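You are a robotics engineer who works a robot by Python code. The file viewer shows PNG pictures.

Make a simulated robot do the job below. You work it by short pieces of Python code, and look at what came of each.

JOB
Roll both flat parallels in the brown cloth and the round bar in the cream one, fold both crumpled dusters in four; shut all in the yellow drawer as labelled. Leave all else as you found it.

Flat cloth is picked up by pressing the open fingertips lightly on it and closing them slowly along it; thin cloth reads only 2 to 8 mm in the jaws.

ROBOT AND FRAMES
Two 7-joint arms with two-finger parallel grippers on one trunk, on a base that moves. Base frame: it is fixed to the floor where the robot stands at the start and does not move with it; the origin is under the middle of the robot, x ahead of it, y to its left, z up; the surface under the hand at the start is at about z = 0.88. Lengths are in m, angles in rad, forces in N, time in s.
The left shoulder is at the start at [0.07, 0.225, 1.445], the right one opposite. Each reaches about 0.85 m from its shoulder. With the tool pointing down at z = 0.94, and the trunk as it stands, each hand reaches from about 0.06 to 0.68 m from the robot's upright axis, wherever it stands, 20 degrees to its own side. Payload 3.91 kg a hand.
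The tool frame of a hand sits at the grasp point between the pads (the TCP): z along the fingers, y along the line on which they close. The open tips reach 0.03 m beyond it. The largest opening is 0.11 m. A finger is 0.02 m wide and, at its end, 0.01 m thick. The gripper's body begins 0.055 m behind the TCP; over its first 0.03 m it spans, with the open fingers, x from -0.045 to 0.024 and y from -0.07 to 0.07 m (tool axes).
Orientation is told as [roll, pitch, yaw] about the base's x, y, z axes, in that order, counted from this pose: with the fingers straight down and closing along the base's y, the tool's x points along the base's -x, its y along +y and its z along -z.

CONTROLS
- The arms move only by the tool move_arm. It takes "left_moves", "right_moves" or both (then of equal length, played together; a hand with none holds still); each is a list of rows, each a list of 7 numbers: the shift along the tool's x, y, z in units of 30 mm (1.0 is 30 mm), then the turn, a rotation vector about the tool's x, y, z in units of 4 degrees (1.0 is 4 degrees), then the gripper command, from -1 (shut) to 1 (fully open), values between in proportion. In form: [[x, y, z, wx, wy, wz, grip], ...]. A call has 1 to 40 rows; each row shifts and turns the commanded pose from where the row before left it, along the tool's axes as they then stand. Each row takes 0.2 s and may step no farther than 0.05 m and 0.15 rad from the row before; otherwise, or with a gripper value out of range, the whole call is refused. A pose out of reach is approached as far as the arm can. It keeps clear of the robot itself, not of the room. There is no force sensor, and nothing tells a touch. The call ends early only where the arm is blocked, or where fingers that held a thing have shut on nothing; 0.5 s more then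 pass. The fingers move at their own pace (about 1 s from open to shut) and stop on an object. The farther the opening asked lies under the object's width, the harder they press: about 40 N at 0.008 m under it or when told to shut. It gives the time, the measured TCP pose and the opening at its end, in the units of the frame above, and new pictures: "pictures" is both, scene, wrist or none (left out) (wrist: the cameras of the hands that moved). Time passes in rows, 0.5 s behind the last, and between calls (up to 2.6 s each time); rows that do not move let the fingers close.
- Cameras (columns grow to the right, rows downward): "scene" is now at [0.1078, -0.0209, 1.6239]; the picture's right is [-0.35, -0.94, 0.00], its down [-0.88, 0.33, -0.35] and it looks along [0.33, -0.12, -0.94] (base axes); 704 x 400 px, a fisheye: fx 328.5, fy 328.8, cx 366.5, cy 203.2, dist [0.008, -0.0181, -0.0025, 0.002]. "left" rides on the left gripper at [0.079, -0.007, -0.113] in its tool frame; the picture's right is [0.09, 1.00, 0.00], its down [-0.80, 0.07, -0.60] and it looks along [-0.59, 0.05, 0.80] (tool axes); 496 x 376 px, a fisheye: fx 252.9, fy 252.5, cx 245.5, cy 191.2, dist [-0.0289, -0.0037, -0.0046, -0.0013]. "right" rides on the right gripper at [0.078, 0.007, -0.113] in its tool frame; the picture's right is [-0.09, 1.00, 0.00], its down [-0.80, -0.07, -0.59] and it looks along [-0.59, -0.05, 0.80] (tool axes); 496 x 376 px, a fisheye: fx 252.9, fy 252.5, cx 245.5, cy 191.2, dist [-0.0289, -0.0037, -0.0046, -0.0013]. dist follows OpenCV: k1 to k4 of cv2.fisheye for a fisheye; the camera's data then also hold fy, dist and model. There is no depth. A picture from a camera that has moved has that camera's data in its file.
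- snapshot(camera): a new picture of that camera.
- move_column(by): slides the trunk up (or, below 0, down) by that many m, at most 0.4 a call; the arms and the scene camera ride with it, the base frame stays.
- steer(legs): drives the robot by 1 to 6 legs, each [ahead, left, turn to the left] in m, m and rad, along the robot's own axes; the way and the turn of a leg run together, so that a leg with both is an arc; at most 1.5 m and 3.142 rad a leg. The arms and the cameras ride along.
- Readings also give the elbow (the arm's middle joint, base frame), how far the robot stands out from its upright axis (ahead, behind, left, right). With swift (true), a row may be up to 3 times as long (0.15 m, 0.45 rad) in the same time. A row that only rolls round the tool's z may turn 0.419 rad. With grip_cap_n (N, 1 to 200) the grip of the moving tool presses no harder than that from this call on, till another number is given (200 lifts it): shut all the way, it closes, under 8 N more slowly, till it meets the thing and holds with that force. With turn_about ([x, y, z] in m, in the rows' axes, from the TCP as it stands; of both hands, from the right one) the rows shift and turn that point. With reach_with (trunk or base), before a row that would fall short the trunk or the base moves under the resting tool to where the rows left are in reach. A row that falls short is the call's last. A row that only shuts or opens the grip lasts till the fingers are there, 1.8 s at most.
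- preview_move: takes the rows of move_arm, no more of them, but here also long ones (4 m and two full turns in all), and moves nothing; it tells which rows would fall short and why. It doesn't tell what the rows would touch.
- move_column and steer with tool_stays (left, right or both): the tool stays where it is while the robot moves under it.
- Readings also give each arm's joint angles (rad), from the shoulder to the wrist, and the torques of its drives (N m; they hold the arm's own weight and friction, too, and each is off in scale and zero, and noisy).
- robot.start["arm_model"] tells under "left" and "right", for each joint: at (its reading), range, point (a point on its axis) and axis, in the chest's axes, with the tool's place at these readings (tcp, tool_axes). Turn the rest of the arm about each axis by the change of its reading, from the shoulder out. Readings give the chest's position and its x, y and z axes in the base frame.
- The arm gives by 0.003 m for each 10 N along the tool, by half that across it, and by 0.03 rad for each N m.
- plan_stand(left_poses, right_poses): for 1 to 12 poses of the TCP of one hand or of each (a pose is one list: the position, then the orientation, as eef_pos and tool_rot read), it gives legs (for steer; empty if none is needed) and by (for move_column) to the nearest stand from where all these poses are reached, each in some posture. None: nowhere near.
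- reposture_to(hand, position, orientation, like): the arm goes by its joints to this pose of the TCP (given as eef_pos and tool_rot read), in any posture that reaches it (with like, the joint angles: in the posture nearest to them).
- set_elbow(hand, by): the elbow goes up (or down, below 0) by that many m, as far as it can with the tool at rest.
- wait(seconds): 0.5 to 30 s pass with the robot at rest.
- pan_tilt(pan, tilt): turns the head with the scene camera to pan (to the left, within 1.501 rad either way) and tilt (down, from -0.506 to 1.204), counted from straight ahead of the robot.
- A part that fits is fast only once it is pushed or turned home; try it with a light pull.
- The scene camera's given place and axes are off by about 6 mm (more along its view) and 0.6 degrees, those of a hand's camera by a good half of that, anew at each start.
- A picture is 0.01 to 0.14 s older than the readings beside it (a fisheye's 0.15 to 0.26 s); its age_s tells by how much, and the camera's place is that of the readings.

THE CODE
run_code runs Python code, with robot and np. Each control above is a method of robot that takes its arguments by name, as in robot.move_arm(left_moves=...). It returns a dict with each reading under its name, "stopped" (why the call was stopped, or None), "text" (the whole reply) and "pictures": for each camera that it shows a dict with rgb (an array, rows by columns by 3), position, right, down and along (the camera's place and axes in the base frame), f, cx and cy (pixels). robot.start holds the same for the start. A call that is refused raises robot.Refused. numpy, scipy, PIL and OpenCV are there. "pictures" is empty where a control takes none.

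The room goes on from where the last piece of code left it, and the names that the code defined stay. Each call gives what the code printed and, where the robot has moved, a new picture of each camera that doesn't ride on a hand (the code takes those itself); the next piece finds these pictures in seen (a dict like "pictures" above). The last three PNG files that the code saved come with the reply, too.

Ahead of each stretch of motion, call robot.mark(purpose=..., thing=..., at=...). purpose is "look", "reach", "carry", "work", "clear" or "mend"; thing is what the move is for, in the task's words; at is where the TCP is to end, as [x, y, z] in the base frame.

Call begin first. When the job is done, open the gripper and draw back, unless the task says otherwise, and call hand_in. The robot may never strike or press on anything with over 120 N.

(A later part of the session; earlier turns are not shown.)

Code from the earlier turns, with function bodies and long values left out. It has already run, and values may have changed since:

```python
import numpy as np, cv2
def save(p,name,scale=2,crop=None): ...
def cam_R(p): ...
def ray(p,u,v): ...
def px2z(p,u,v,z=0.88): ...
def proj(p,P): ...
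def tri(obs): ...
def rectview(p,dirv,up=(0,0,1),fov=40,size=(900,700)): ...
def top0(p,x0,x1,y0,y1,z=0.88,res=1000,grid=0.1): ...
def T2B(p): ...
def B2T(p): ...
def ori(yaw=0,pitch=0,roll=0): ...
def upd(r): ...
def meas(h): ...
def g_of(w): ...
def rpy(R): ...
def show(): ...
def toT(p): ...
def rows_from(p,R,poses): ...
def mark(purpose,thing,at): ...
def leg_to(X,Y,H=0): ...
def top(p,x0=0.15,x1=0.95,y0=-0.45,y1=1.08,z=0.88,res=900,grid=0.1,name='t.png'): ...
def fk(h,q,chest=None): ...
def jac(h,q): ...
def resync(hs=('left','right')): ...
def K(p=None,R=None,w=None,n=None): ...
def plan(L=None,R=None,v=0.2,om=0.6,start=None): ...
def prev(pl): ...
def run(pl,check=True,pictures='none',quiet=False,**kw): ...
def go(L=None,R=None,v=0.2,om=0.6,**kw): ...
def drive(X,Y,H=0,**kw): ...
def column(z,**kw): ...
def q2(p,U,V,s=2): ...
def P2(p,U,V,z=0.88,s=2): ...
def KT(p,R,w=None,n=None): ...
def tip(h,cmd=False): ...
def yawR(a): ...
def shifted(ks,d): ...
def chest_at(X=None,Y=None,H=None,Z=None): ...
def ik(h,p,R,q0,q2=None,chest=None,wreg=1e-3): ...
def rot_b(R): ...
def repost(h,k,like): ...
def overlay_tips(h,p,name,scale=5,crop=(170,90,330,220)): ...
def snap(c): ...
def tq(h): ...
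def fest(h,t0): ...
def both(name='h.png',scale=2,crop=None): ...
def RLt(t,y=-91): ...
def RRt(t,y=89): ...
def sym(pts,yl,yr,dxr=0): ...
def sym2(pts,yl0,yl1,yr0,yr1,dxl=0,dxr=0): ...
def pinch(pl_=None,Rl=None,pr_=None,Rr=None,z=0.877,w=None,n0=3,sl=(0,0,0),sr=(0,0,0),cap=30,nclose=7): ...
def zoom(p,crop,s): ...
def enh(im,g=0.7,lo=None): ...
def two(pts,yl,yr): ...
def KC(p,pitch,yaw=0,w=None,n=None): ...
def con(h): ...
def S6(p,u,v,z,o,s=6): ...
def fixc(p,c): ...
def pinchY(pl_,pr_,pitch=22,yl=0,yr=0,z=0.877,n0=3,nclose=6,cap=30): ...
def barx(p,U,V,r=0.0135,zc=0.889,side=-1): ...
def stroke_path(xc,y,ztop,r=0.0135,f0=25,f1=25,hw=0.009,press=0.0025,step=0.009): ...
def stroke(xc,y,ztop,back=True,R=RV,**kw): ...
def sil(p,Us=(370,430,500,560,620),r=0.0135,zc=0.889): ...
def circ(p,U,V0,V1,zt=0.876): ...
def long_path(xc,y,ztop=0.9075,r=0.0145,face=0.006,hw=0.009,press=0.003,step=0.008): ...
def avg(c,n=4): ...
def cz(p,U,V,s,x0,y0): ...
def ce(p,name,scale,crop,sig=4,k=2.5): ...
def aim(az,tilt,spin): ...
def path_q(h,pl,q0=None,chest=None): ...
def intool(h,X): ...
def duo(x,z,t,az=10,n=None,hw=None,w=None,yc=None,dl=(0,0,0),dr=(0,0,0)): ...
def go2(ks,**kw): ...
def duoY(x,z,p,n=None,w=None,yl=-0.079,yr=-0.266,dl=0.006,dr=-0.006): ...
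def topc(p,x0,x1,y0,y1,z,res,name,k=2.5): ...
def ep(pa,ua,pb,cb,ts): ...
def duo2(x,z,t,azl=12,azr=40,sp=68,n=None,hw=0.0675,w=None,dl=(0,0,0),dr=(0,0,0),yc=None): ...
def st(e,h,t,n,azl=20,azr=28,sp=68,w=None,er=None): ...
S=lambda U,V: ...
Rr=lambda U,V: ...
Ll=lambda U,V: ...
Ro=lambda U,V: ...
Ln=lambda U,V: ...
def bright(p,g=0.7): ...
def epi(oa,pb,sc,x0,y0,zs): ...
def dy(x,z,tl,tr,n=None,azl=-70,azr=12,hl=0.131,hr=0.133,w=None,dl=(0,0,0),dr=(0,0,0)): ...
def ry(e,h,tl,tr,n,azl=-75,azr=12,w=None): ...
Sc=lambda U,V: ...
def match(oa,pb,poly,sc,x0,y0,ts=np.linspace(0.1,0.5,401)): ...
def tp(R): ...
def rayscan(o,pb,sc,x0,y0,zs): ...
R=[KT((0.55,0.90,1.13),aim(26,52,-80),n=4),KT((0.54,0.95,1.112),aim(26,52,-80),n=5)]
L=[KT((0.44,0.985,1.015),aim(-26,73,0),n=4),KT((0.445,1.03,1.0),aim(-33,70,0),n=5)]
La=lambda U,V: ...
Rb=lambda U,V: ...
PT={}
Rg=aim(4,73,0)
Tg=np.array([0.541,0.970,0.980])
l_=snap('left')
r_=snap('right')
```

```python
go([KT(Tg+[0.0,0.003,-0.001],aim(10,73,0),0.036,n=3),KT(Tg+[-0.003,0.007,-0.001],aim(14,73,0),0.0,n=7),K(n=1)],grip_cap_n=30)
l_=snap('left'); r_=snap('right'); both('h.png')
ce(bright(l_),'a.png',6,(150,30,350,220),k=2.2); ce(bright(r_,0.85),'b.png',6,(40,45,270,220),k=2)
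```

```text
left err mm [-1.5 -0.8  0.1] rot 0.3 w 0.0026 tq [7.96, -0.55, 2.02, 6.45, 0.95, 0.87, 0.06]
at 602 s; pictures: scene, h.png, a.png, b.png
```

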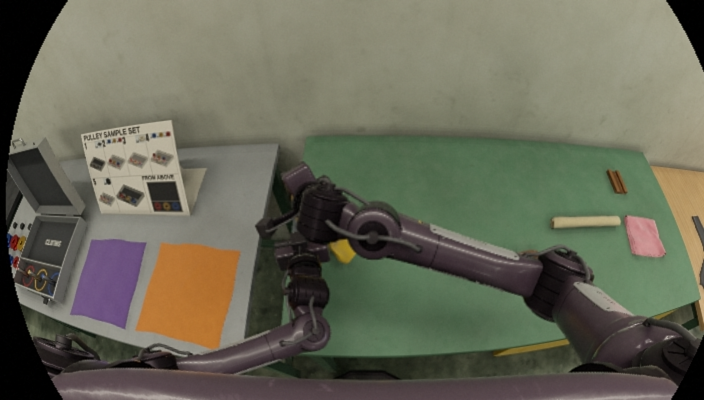

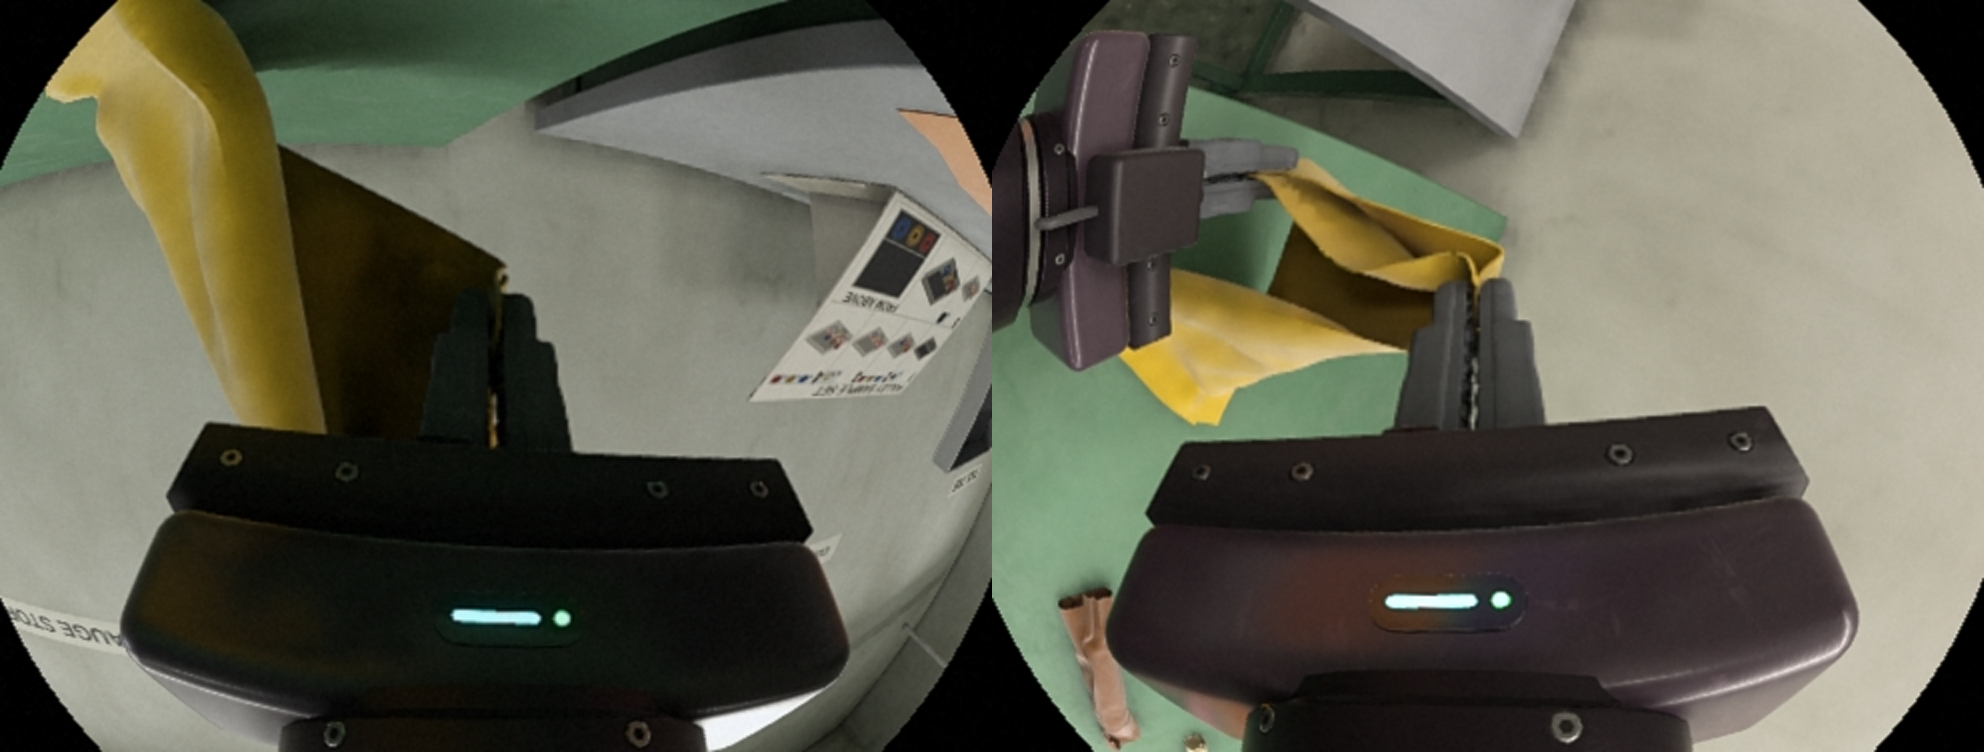

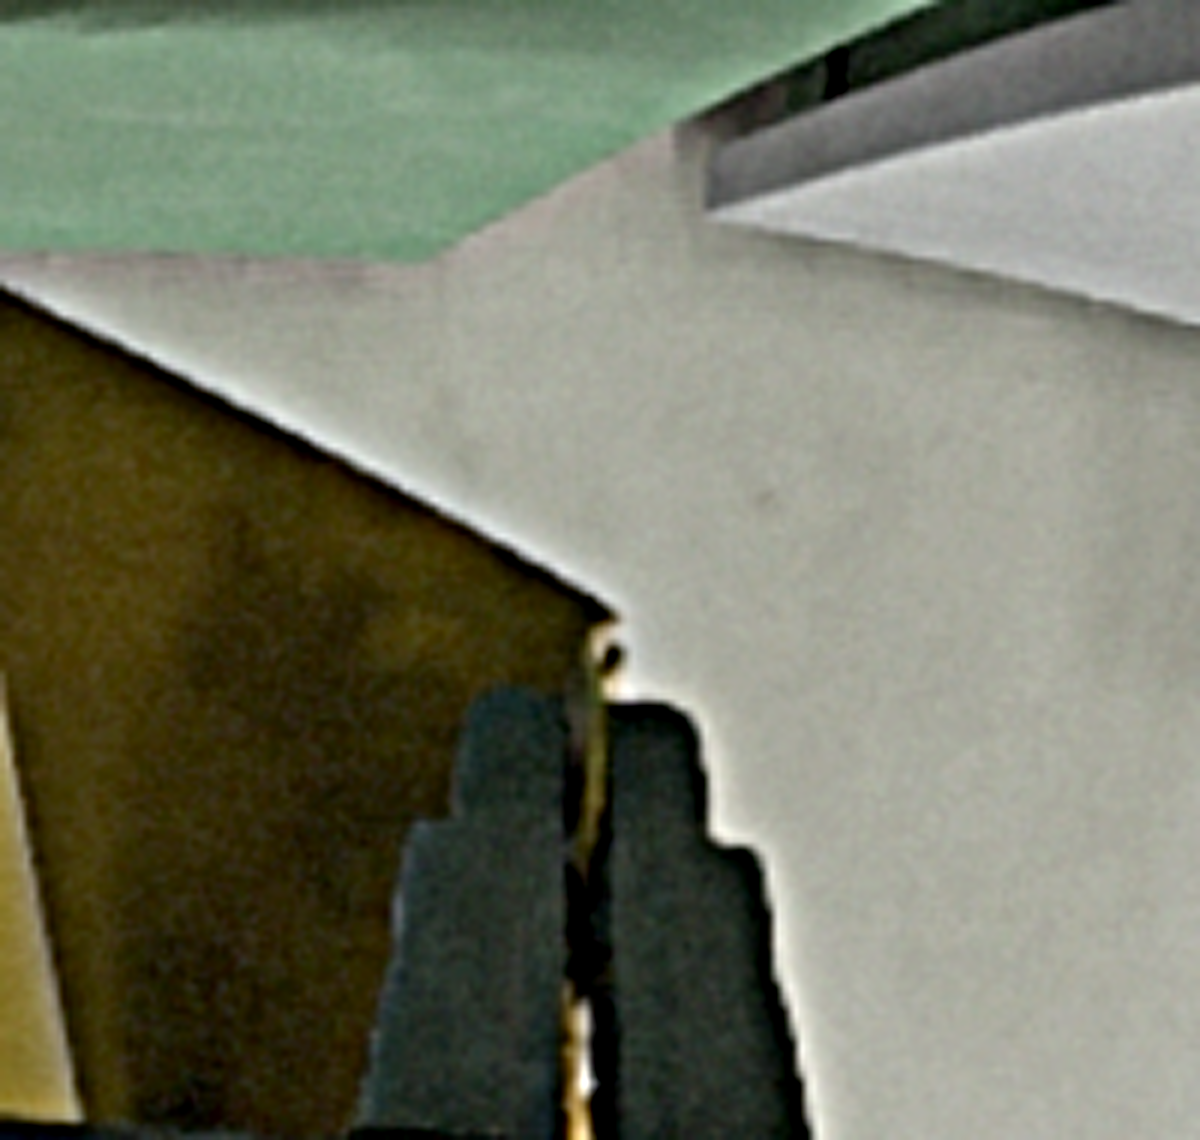

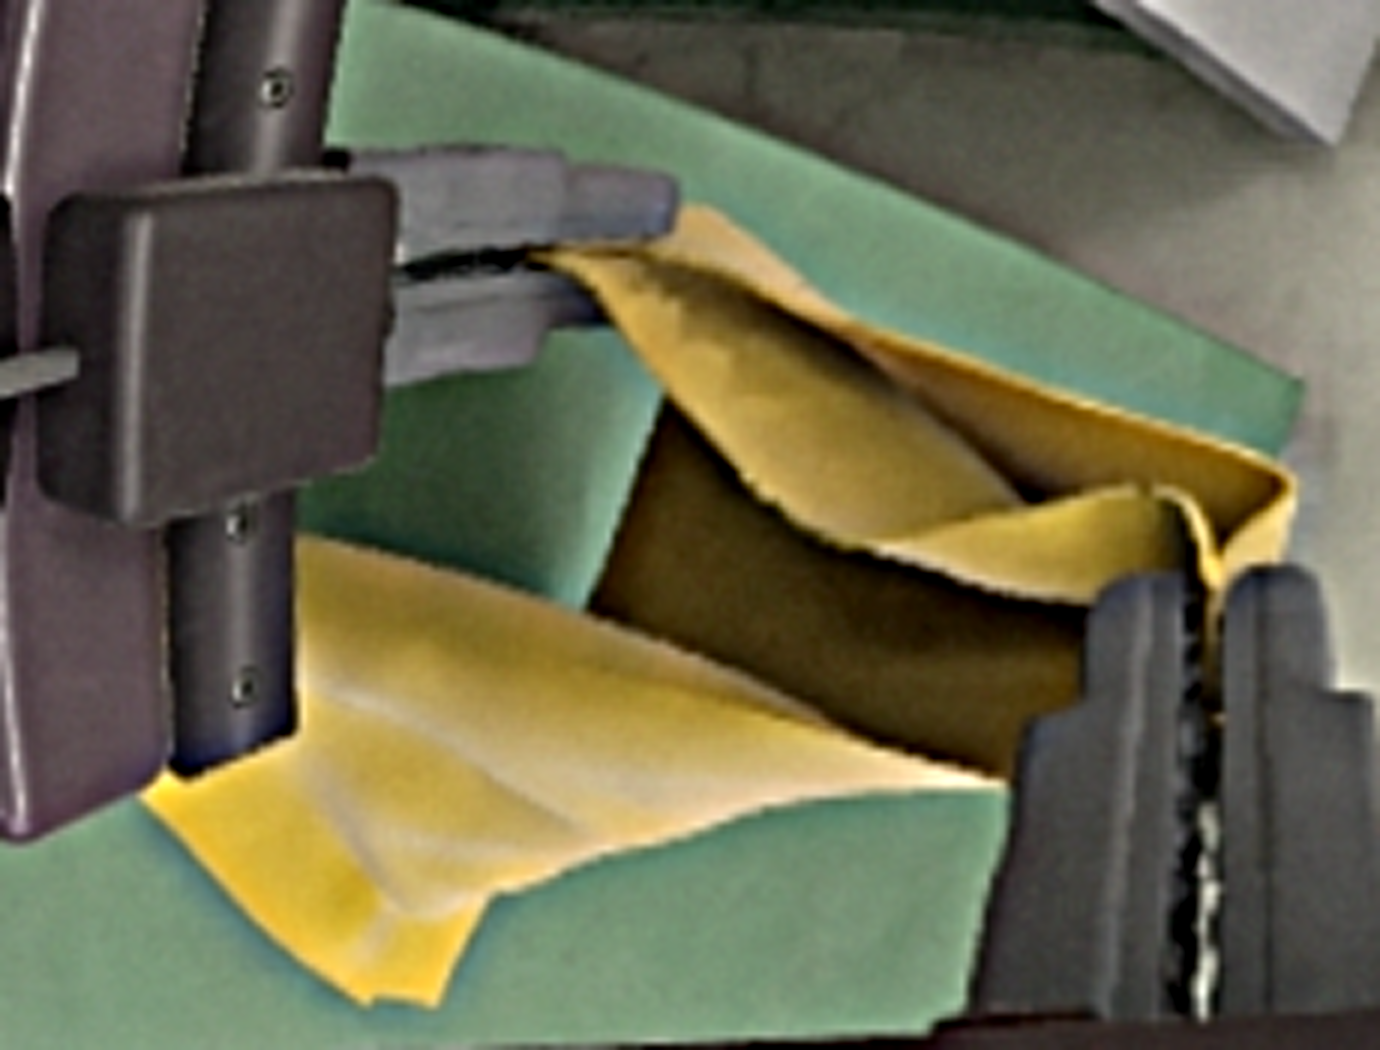

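```python
mark('work','yellow duster: hang it from its short edge',(0.50,0.82,1.26))
R=[KT((0.53,0.87,1.175),aim(45,52,-82),n=6),KT((0.52,0.80,1.228),aim(62,50,-85),n=5),KT((0.51,0.755,1.245),aim(70,50,-87),n=6)]
L=[KT((0.53,0.925,1.058),aim(5,72,-20),n=6),KT((0.525,0.90,1.148),aim(-6,68,-55),n=5),KT((0.52,0.885,1.242),aim(-14,62,-88),n=6)]
pl=plan(L,R); print(len(pl['left']),prev(pl)); print(np.round([np.linalg.norm((a[0]+.03*a[1][:,2])-(b[0]+.03*b[1][:,2])) for a,b in zip(pl['left'],pl['right'])],3))
r=run(pl); show()
s=snap('scene'); l_,r_=both('h.png'); ce(bright(s),'c.png',5,(290,110,470,290),k=1.8)
```

```text
18 every row is in reach
[0.135 0.134 0.133 0.132 0.13  0.129 0.129 0.129 0.129 0.13  0.13  0.128
 0.126 0.125 0.125 0.126 0.128 0.13 ]
left err mm [-1.7 -0.9  0.7] rot 0.32 w 0.0026 tq [9.16, 1.82, 4.96, 5.27, 1.1, 0.31, -0.07]
right err mm [-1.9 -1.3  0.2] rot 0.27 w 0.0023 tq [11.03, 4.92, 8.42, 2.06, 1.07, 0.02, -0.16]
left [0.4926 0.8905 1.2568] rpy [  62.3   -1.7 -103. ] w 0.0026 q [0.328, 0.733, -0.773, 2.374, 0.024, -1.203, -0.681] elb [0.16 1.23 1.23]
right [0.5003 0.7321 1.2645] rpy [ 50.2  -2.3 -17.9] w 0.0023 q [0.777, 0.846, -0.565, 1.979, -1.25, -0.01, 2.677] elb [0.23 0.37 1.31]
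t 606.3 robot [0.002 0.82 ] 0.003 chest z 1.4434 stopped None
at 607 s; pictures: scene, h.png, c.png
```

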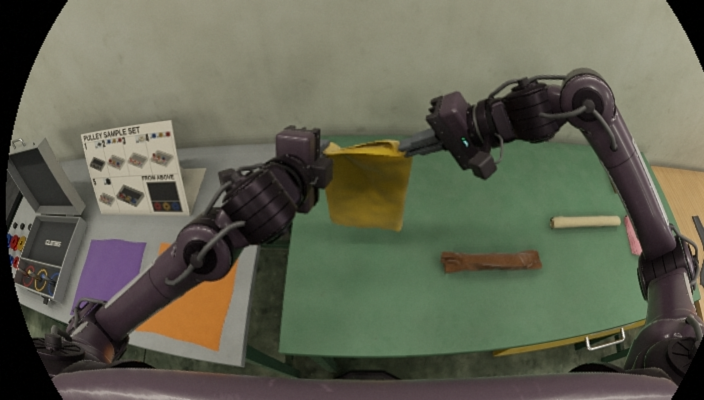

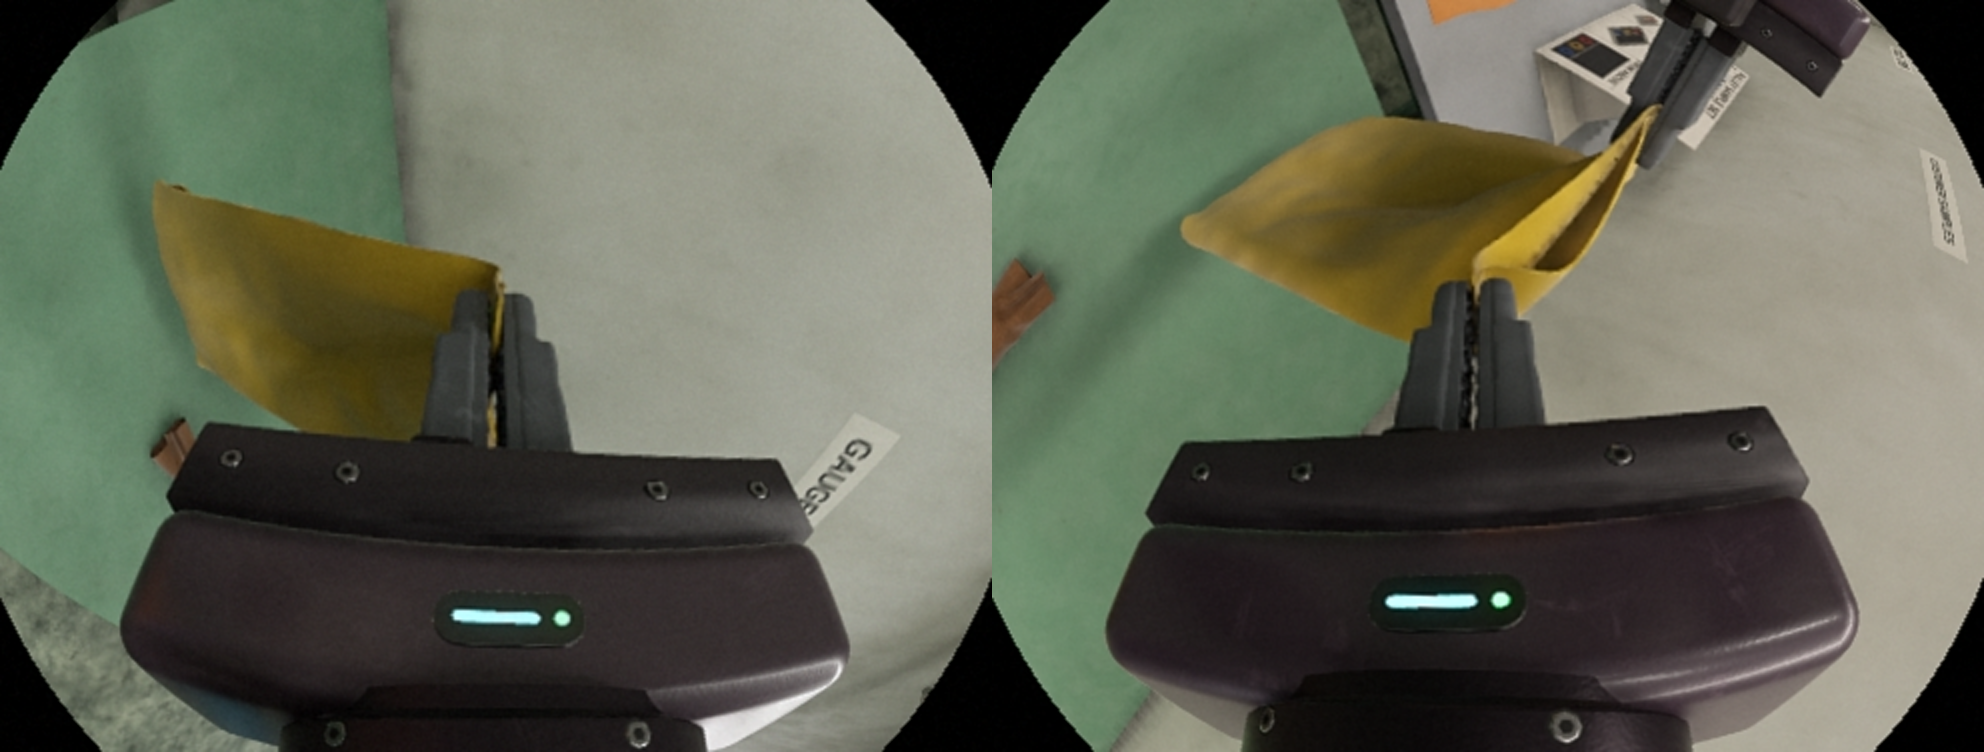

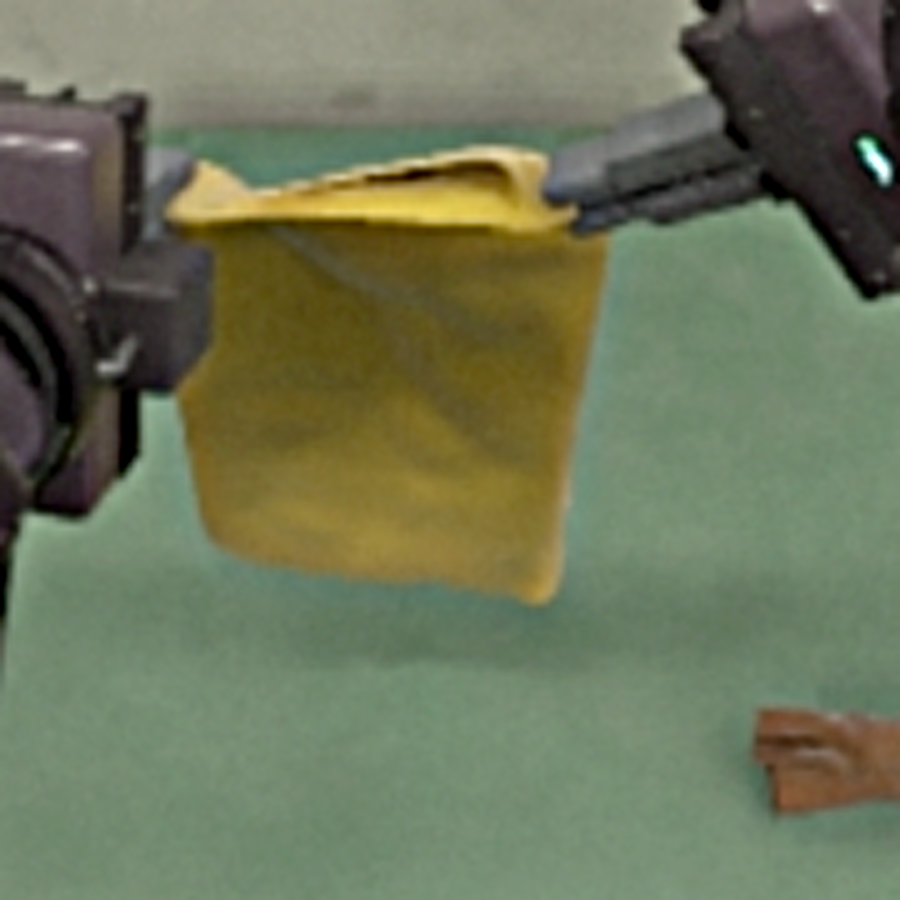

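```python
mark('carry','yellow duster: to the free strip above the drawer for its second fold',(0.31,0.22,1.26))
drive(-0.20,0.22); show()
s=avg('scene',2); l_=avg('left',2); r_=avg('right',2); both('h.png'); ce(bright(l_),'a.png',8,(60,70,200,220),k=2); ce(bright(s),'c.png',7,(300,130,450,260),k=1.8)
```

```text
stopped None
left [0.2863 0.2967 1.2564] rpy [  62.2   -1.8 -103.8] w 0.0026 q [0.33, 0.73, -0.775, 2.372, 0.024, -1.204, -0.682] elb [-0.04  0.64  1.23]
right [0.2915 0.1389 1.2643] rpy [ 50.   -2.4 -18.7] w 0.0023 q [0.777, 0.846, -0.565, 1.981, -1.25, -0.012, 2.677] elb [ 0.02 -0.22  1.31]
t 611.2 robot [-0.204  0.226] -0.009 chest z 1.4434 stopped None
at 612 s; pictures: scene, h.png, a.png, c.png
```

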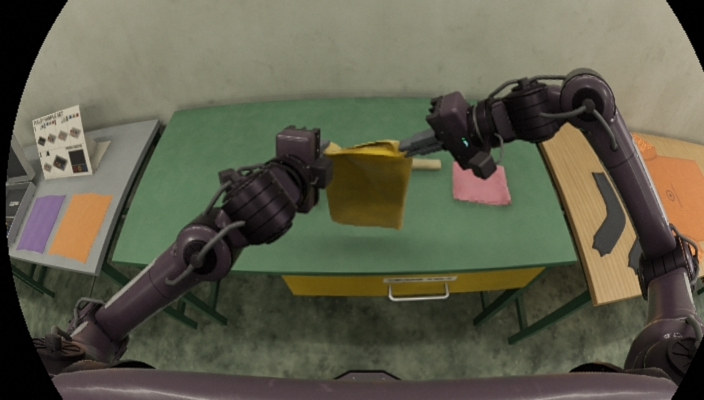

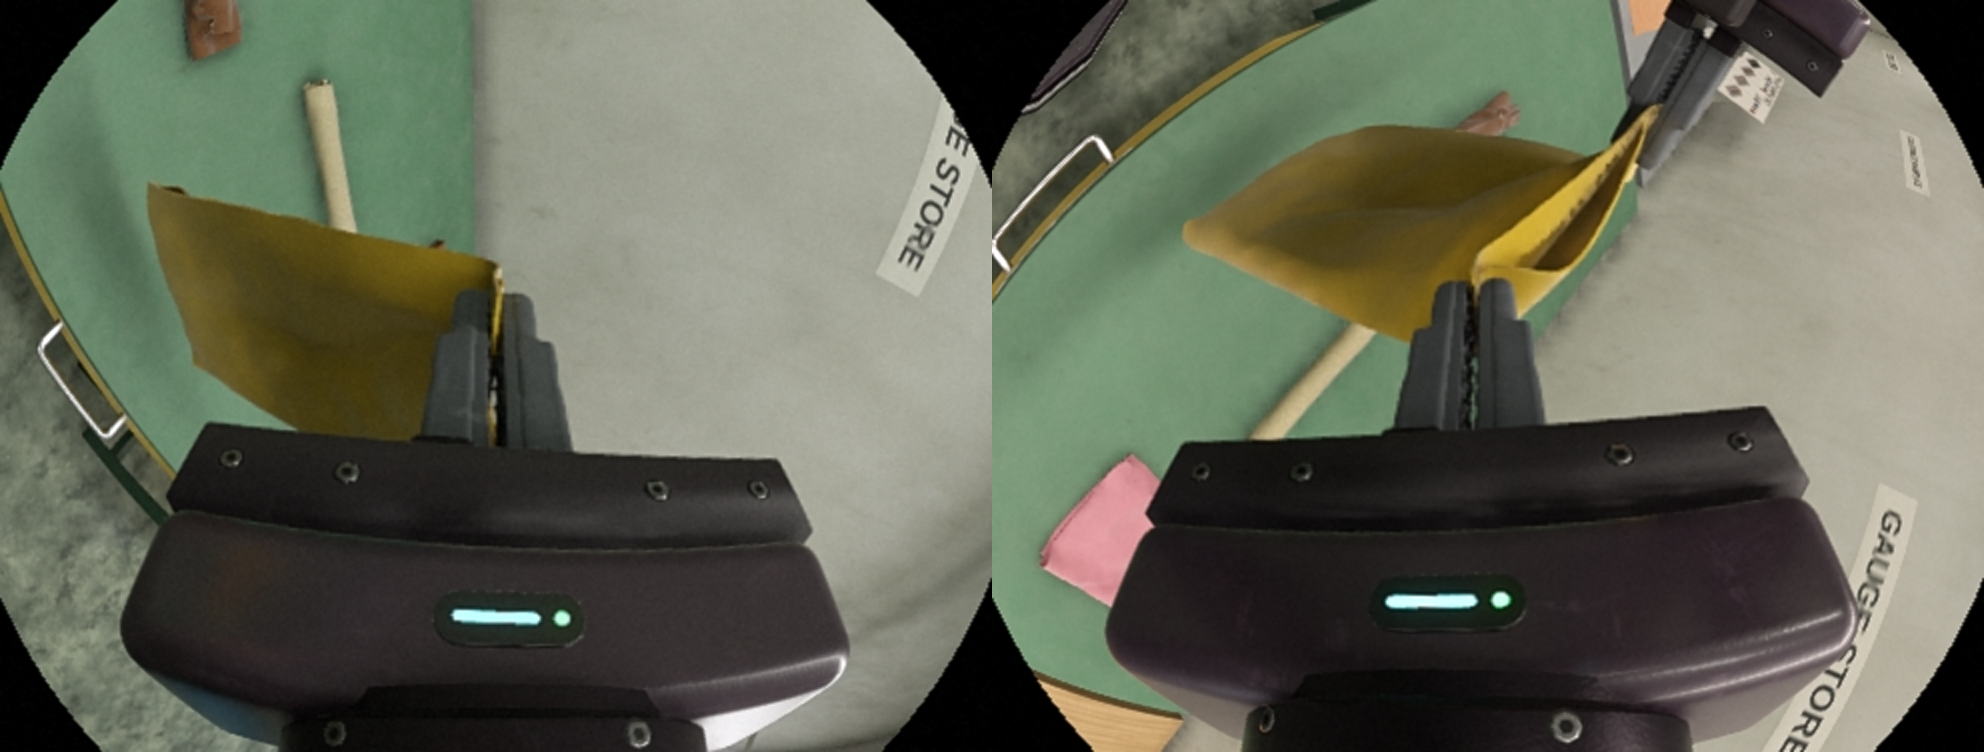

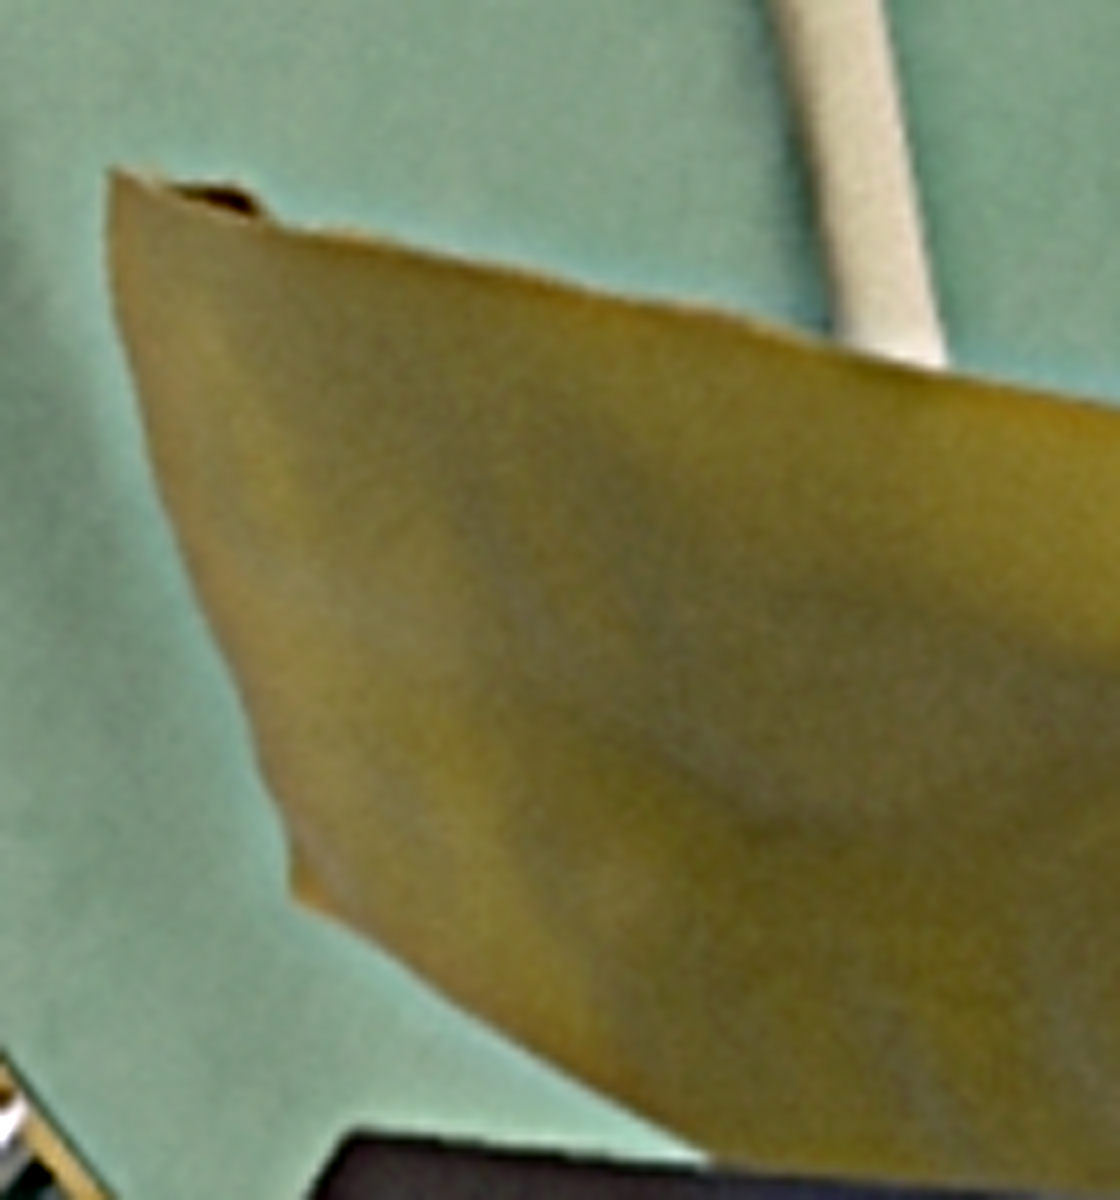

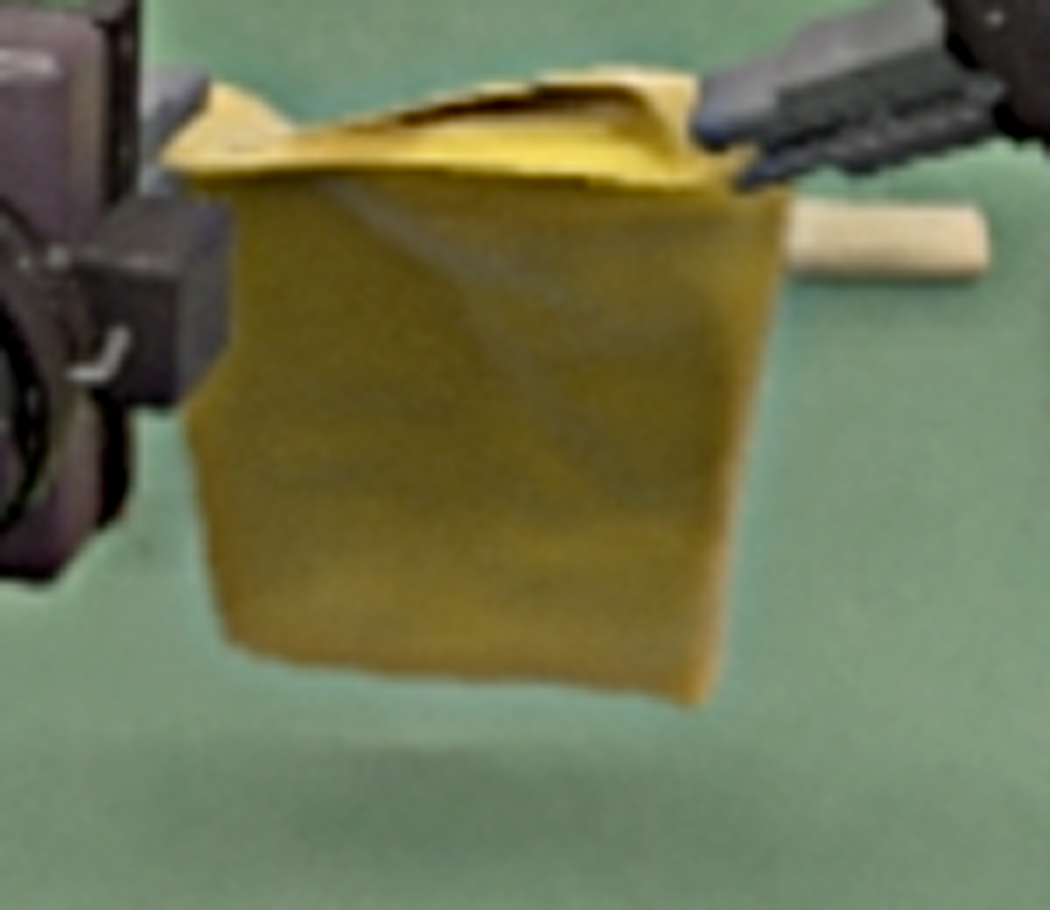

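```python
l_=avg('left',5); r_=avg('right',3); s=avg('scene',3)
ce(bright(l_,0.6),'a.png',22,(66,80,116,120),k=2); ce(bright(r_,0.7),'b.png',7,(80,45,260,180),k=2)
La=lambda U,V: cz(l_,U,V,8,60,70); Sc=lambda U,V: cz(s,U,V,7,300,130)
print('BR',tri([La(295,895),q2(r_,1184-992,233)]))
print('BL',tri([La(110,170),Sc(228,645)]))
for z in (0.96,0.97,0.98,0.99,1.0): print(np.round(px2z(*La(110,170),z),3),np.round(px2z(*La(250,188),z),3))
print(tip('left'),tip('right'))
```

```text
BR (array([0.30357132, 0.14569871, 0.98228151]), [array([ 1.3, -0.8]), array([-1. , -1.3])])
BL (array([0.32093156, 0.29803963, 0.98167659]), [array([-3.8,  0.2]), array([ 1. , -2.2])])
[0.335 0.288 0.96 ] [0.36  0.269 0.96 ]
[0.331 0.291 0.97 ] [0.356 0.272 0.97 ]
[0.327 0.294 0.98 ] [0.351 0.276 0.98 ]
[0.323 0.298 0.99 ] [0.347 0.28  0.99 ]
[0.319 0.301 1.   ] [0.342 0.284 1.   ]
[0.31193875 0.28992061 1.24242587] [0.29961336 0.16040771 1.24504108]
at 612 s; pictures: a.png, b.png
```

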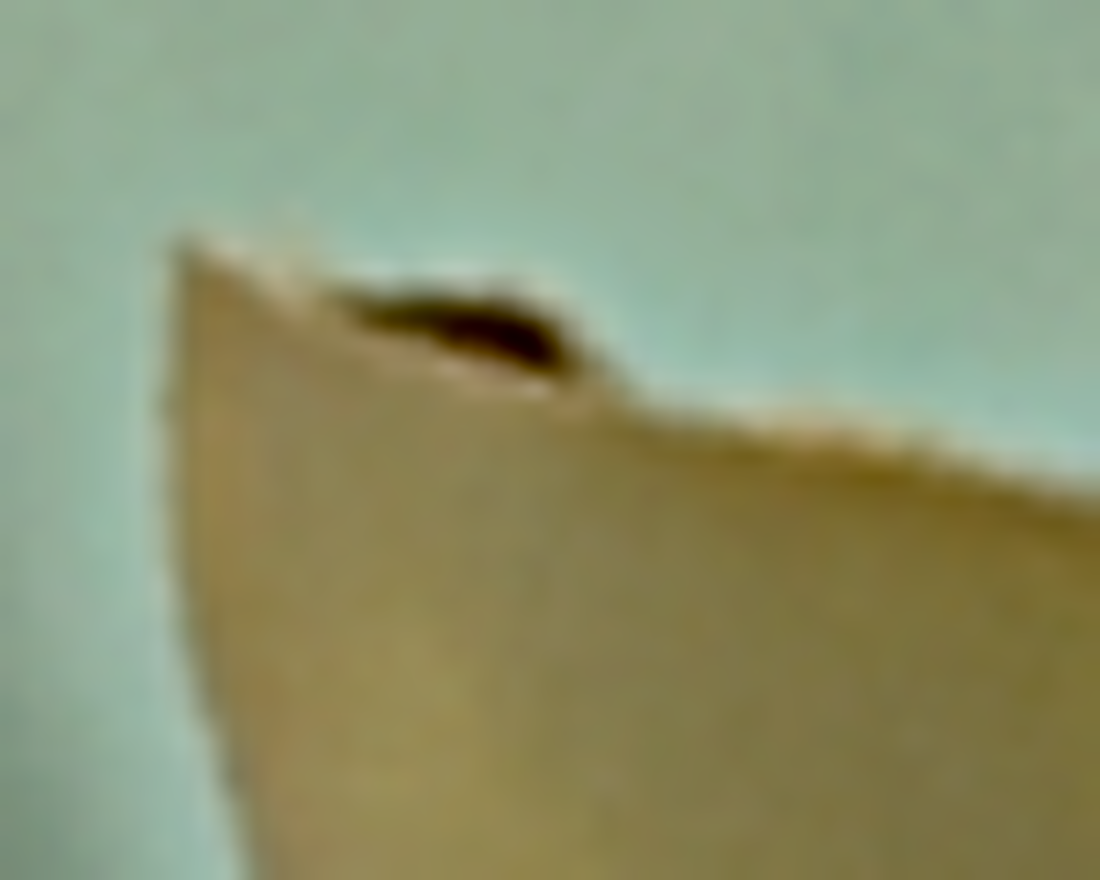

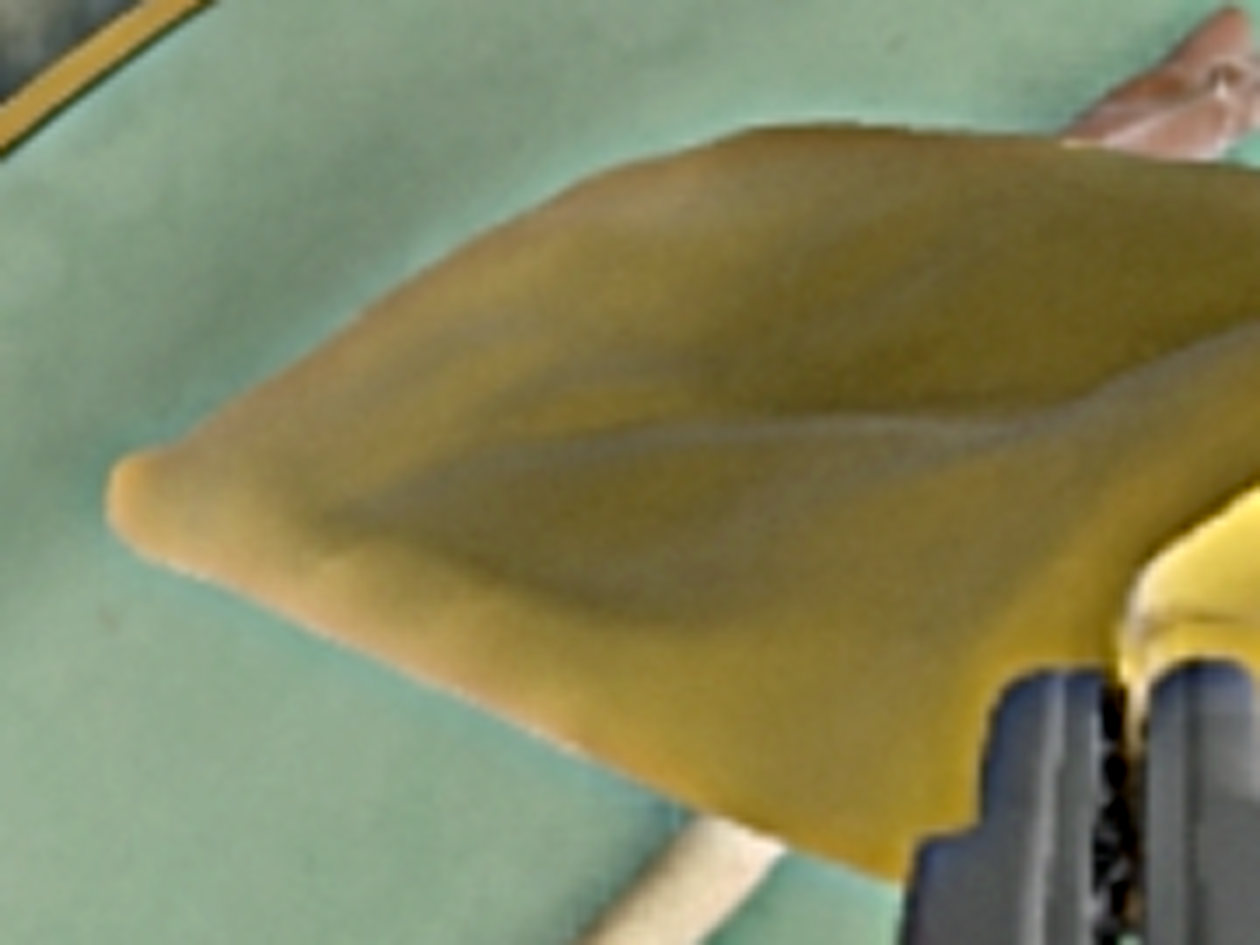

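```python
YC=0.225
def dz(x,z,tl,tr,n=None,azl=-12,azr=74,w=None):
    return KT((x,YC+0.066,z),aim(azl,tl,-90),w,n),KT((x-0.012,YC-0.066,z),aim(azr,tr,-88),w,n)
X0=0.268
ks=[dz(0.285,1.20,60,50,3),dz(X0,1.165,58,50,4),dz(X0+0.014,1.147,58,50,2),dz(X0+0.06,1.122,60,50,4),dz(X0+0.185,1.005,62,50,10)]
pl=plan([k[0] for k in ks],[k[1] for k in ks]); print(len(pl['left']),prev(pl))
mark('work','yellow duster: second fold',(X0+0.16,YC,1.02))
r=run(pl)
s=snap('scene'); l_,r_=both('h.png'); topc(s,0.20,0.55,0.05,0.42,0.879,2600,'c.png',k=1.8); print(tip('left'),tip('right'))
```

```text
23 every row is in reach
left err mm [-0.3 -0.2 -0.4] rot 0.29 w 0.0026 tq [14.49, 1.06, 6.46, 3.66, 1.62, 0.27, 0.02]
right err mm [-0.2  0.2  0.1] rot 0.22 w 0.0023 tq [14.99, 3.21, 6.21, 5.94, 0.43, 0.44, -0.09]
[0.45274828 0.2909183  1.00456018] [0.44087609 0.15921205 1.00520066]
at 618 s; pictures: scene, h.png, c.png
```

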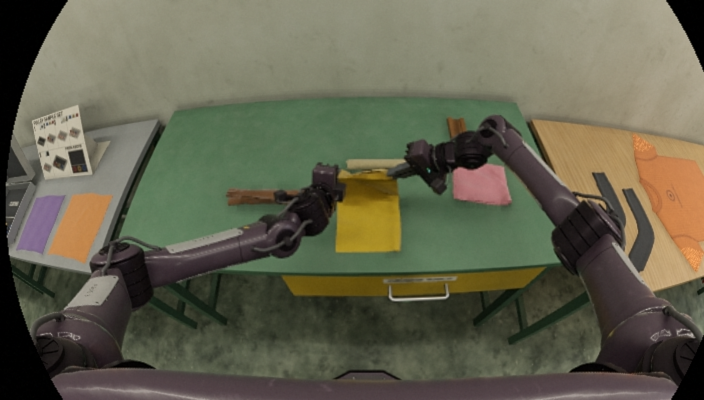

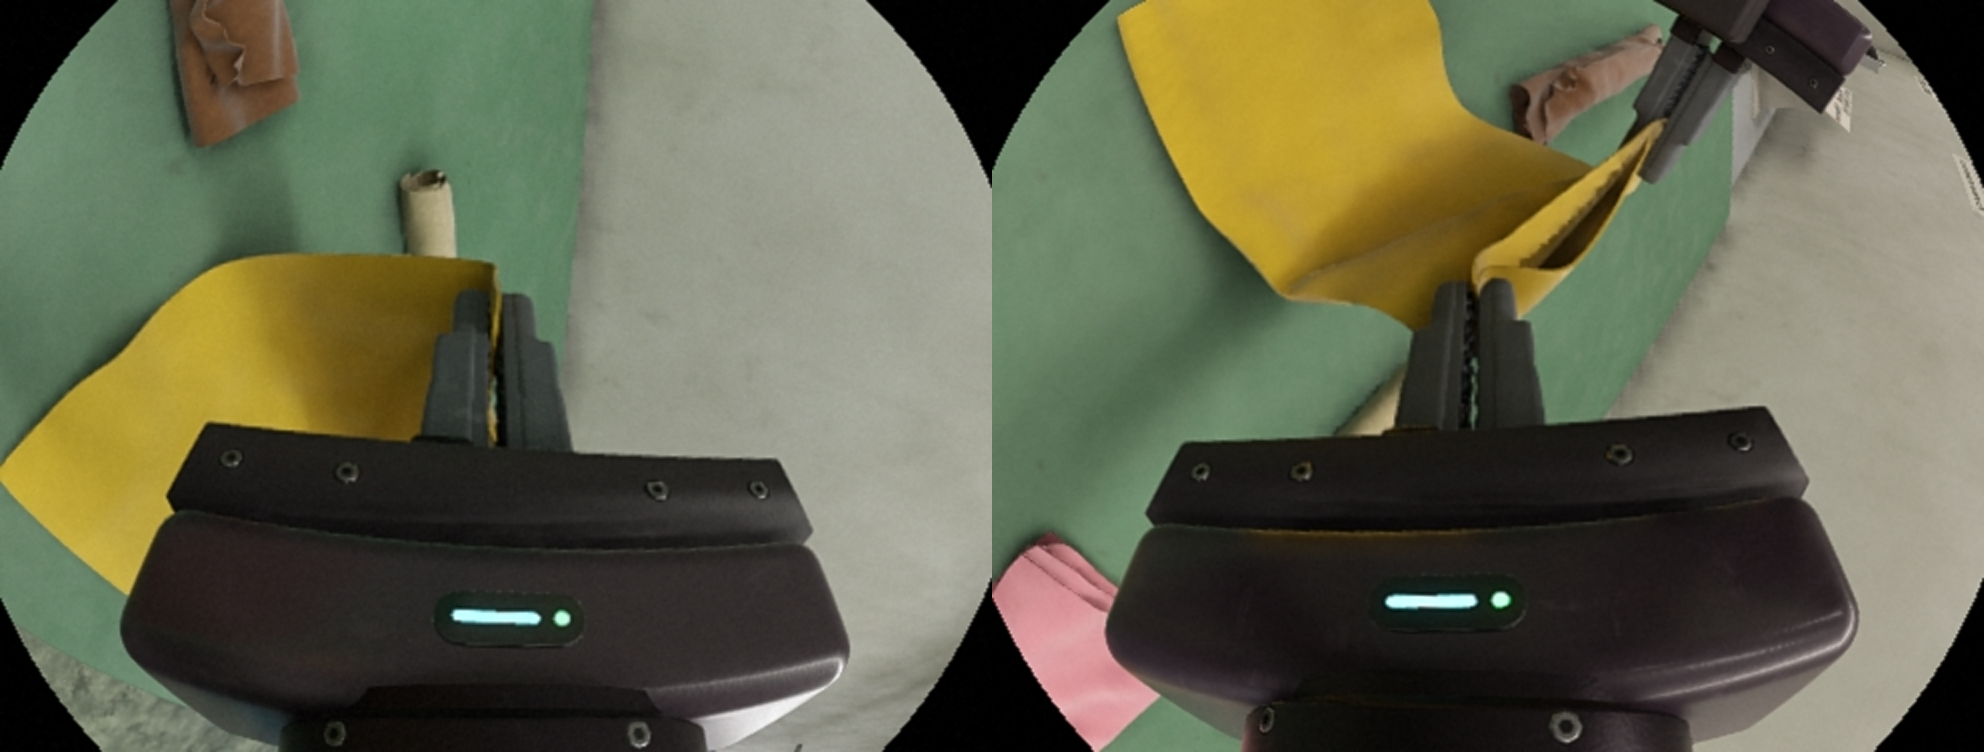

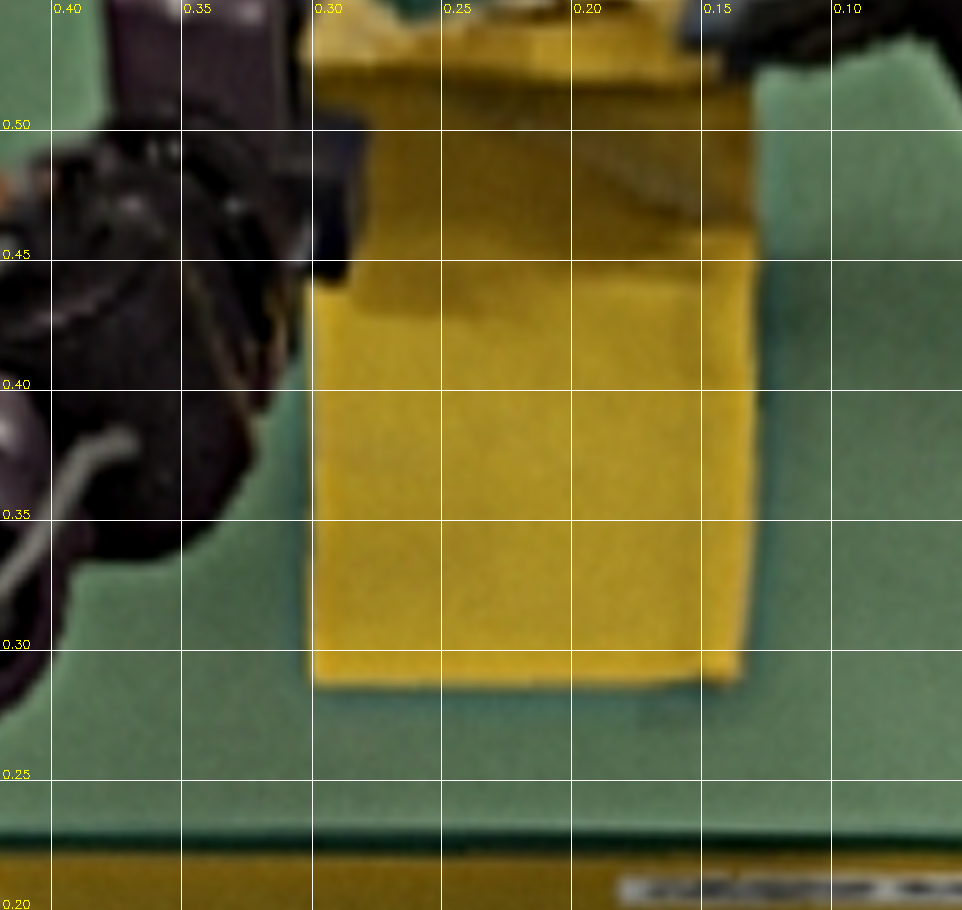

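```python
BL=P2(l_,1,472,0.88); BR=P2(r_,1118-992,17,0.883); print(BL,BR)
TL=np.array([0.293+0.024,0.284,0.88]); TR=np.array([0.294+0.012,0.151,0.88])
def rz(e,h,tl,tr,n,azl=-10,azr=78,w=None,er=None): return KT(TL+[e,0,h],aim(azl,tl,-90),w,n),KT(TR+[e if er is None else er,0,h-0.002],aim(azr,tr,-90),w,n)
go2([rz(0.115,0.105,58,49,3,azr=75),rz(0.085,0.085,54,47,3,azr=76),rz(0.052,0.060,49,45,3),rz(0.028,0.041,45,43,3,azr=80),rz(0.012,0.028,42,41,3,azr=82)])
s=avg('scene',3); l_,r_=both('h.png'); topc(s,0.20,0.55,0.05,0.42,0.882,2600,'c.png',k=1.8); print(tip('left'),tip('right'))
```

```text
[0.3008 0.2923 0.88  ] [0.2977 0.1379 0.883 ]
left err mm [-0.1  0.3 -0.8] rot 0.19 w 0.0026 tq [11.83, 0.97, 5.53, 4.34, 1.3, -0.21, 0.05]
right err mm [-1.2  0.8  0.5] rot 0.41 w 0.0023 tq [11.72, 4.53, 6.3, 4.42, 0.19, 0.17, -0.18]
[0.32895988 0.28427577 0.90724508] [0.31667771 0.15195565 0.9065658 ]
at 621 s; pictures: scene, h.png, c.png
```

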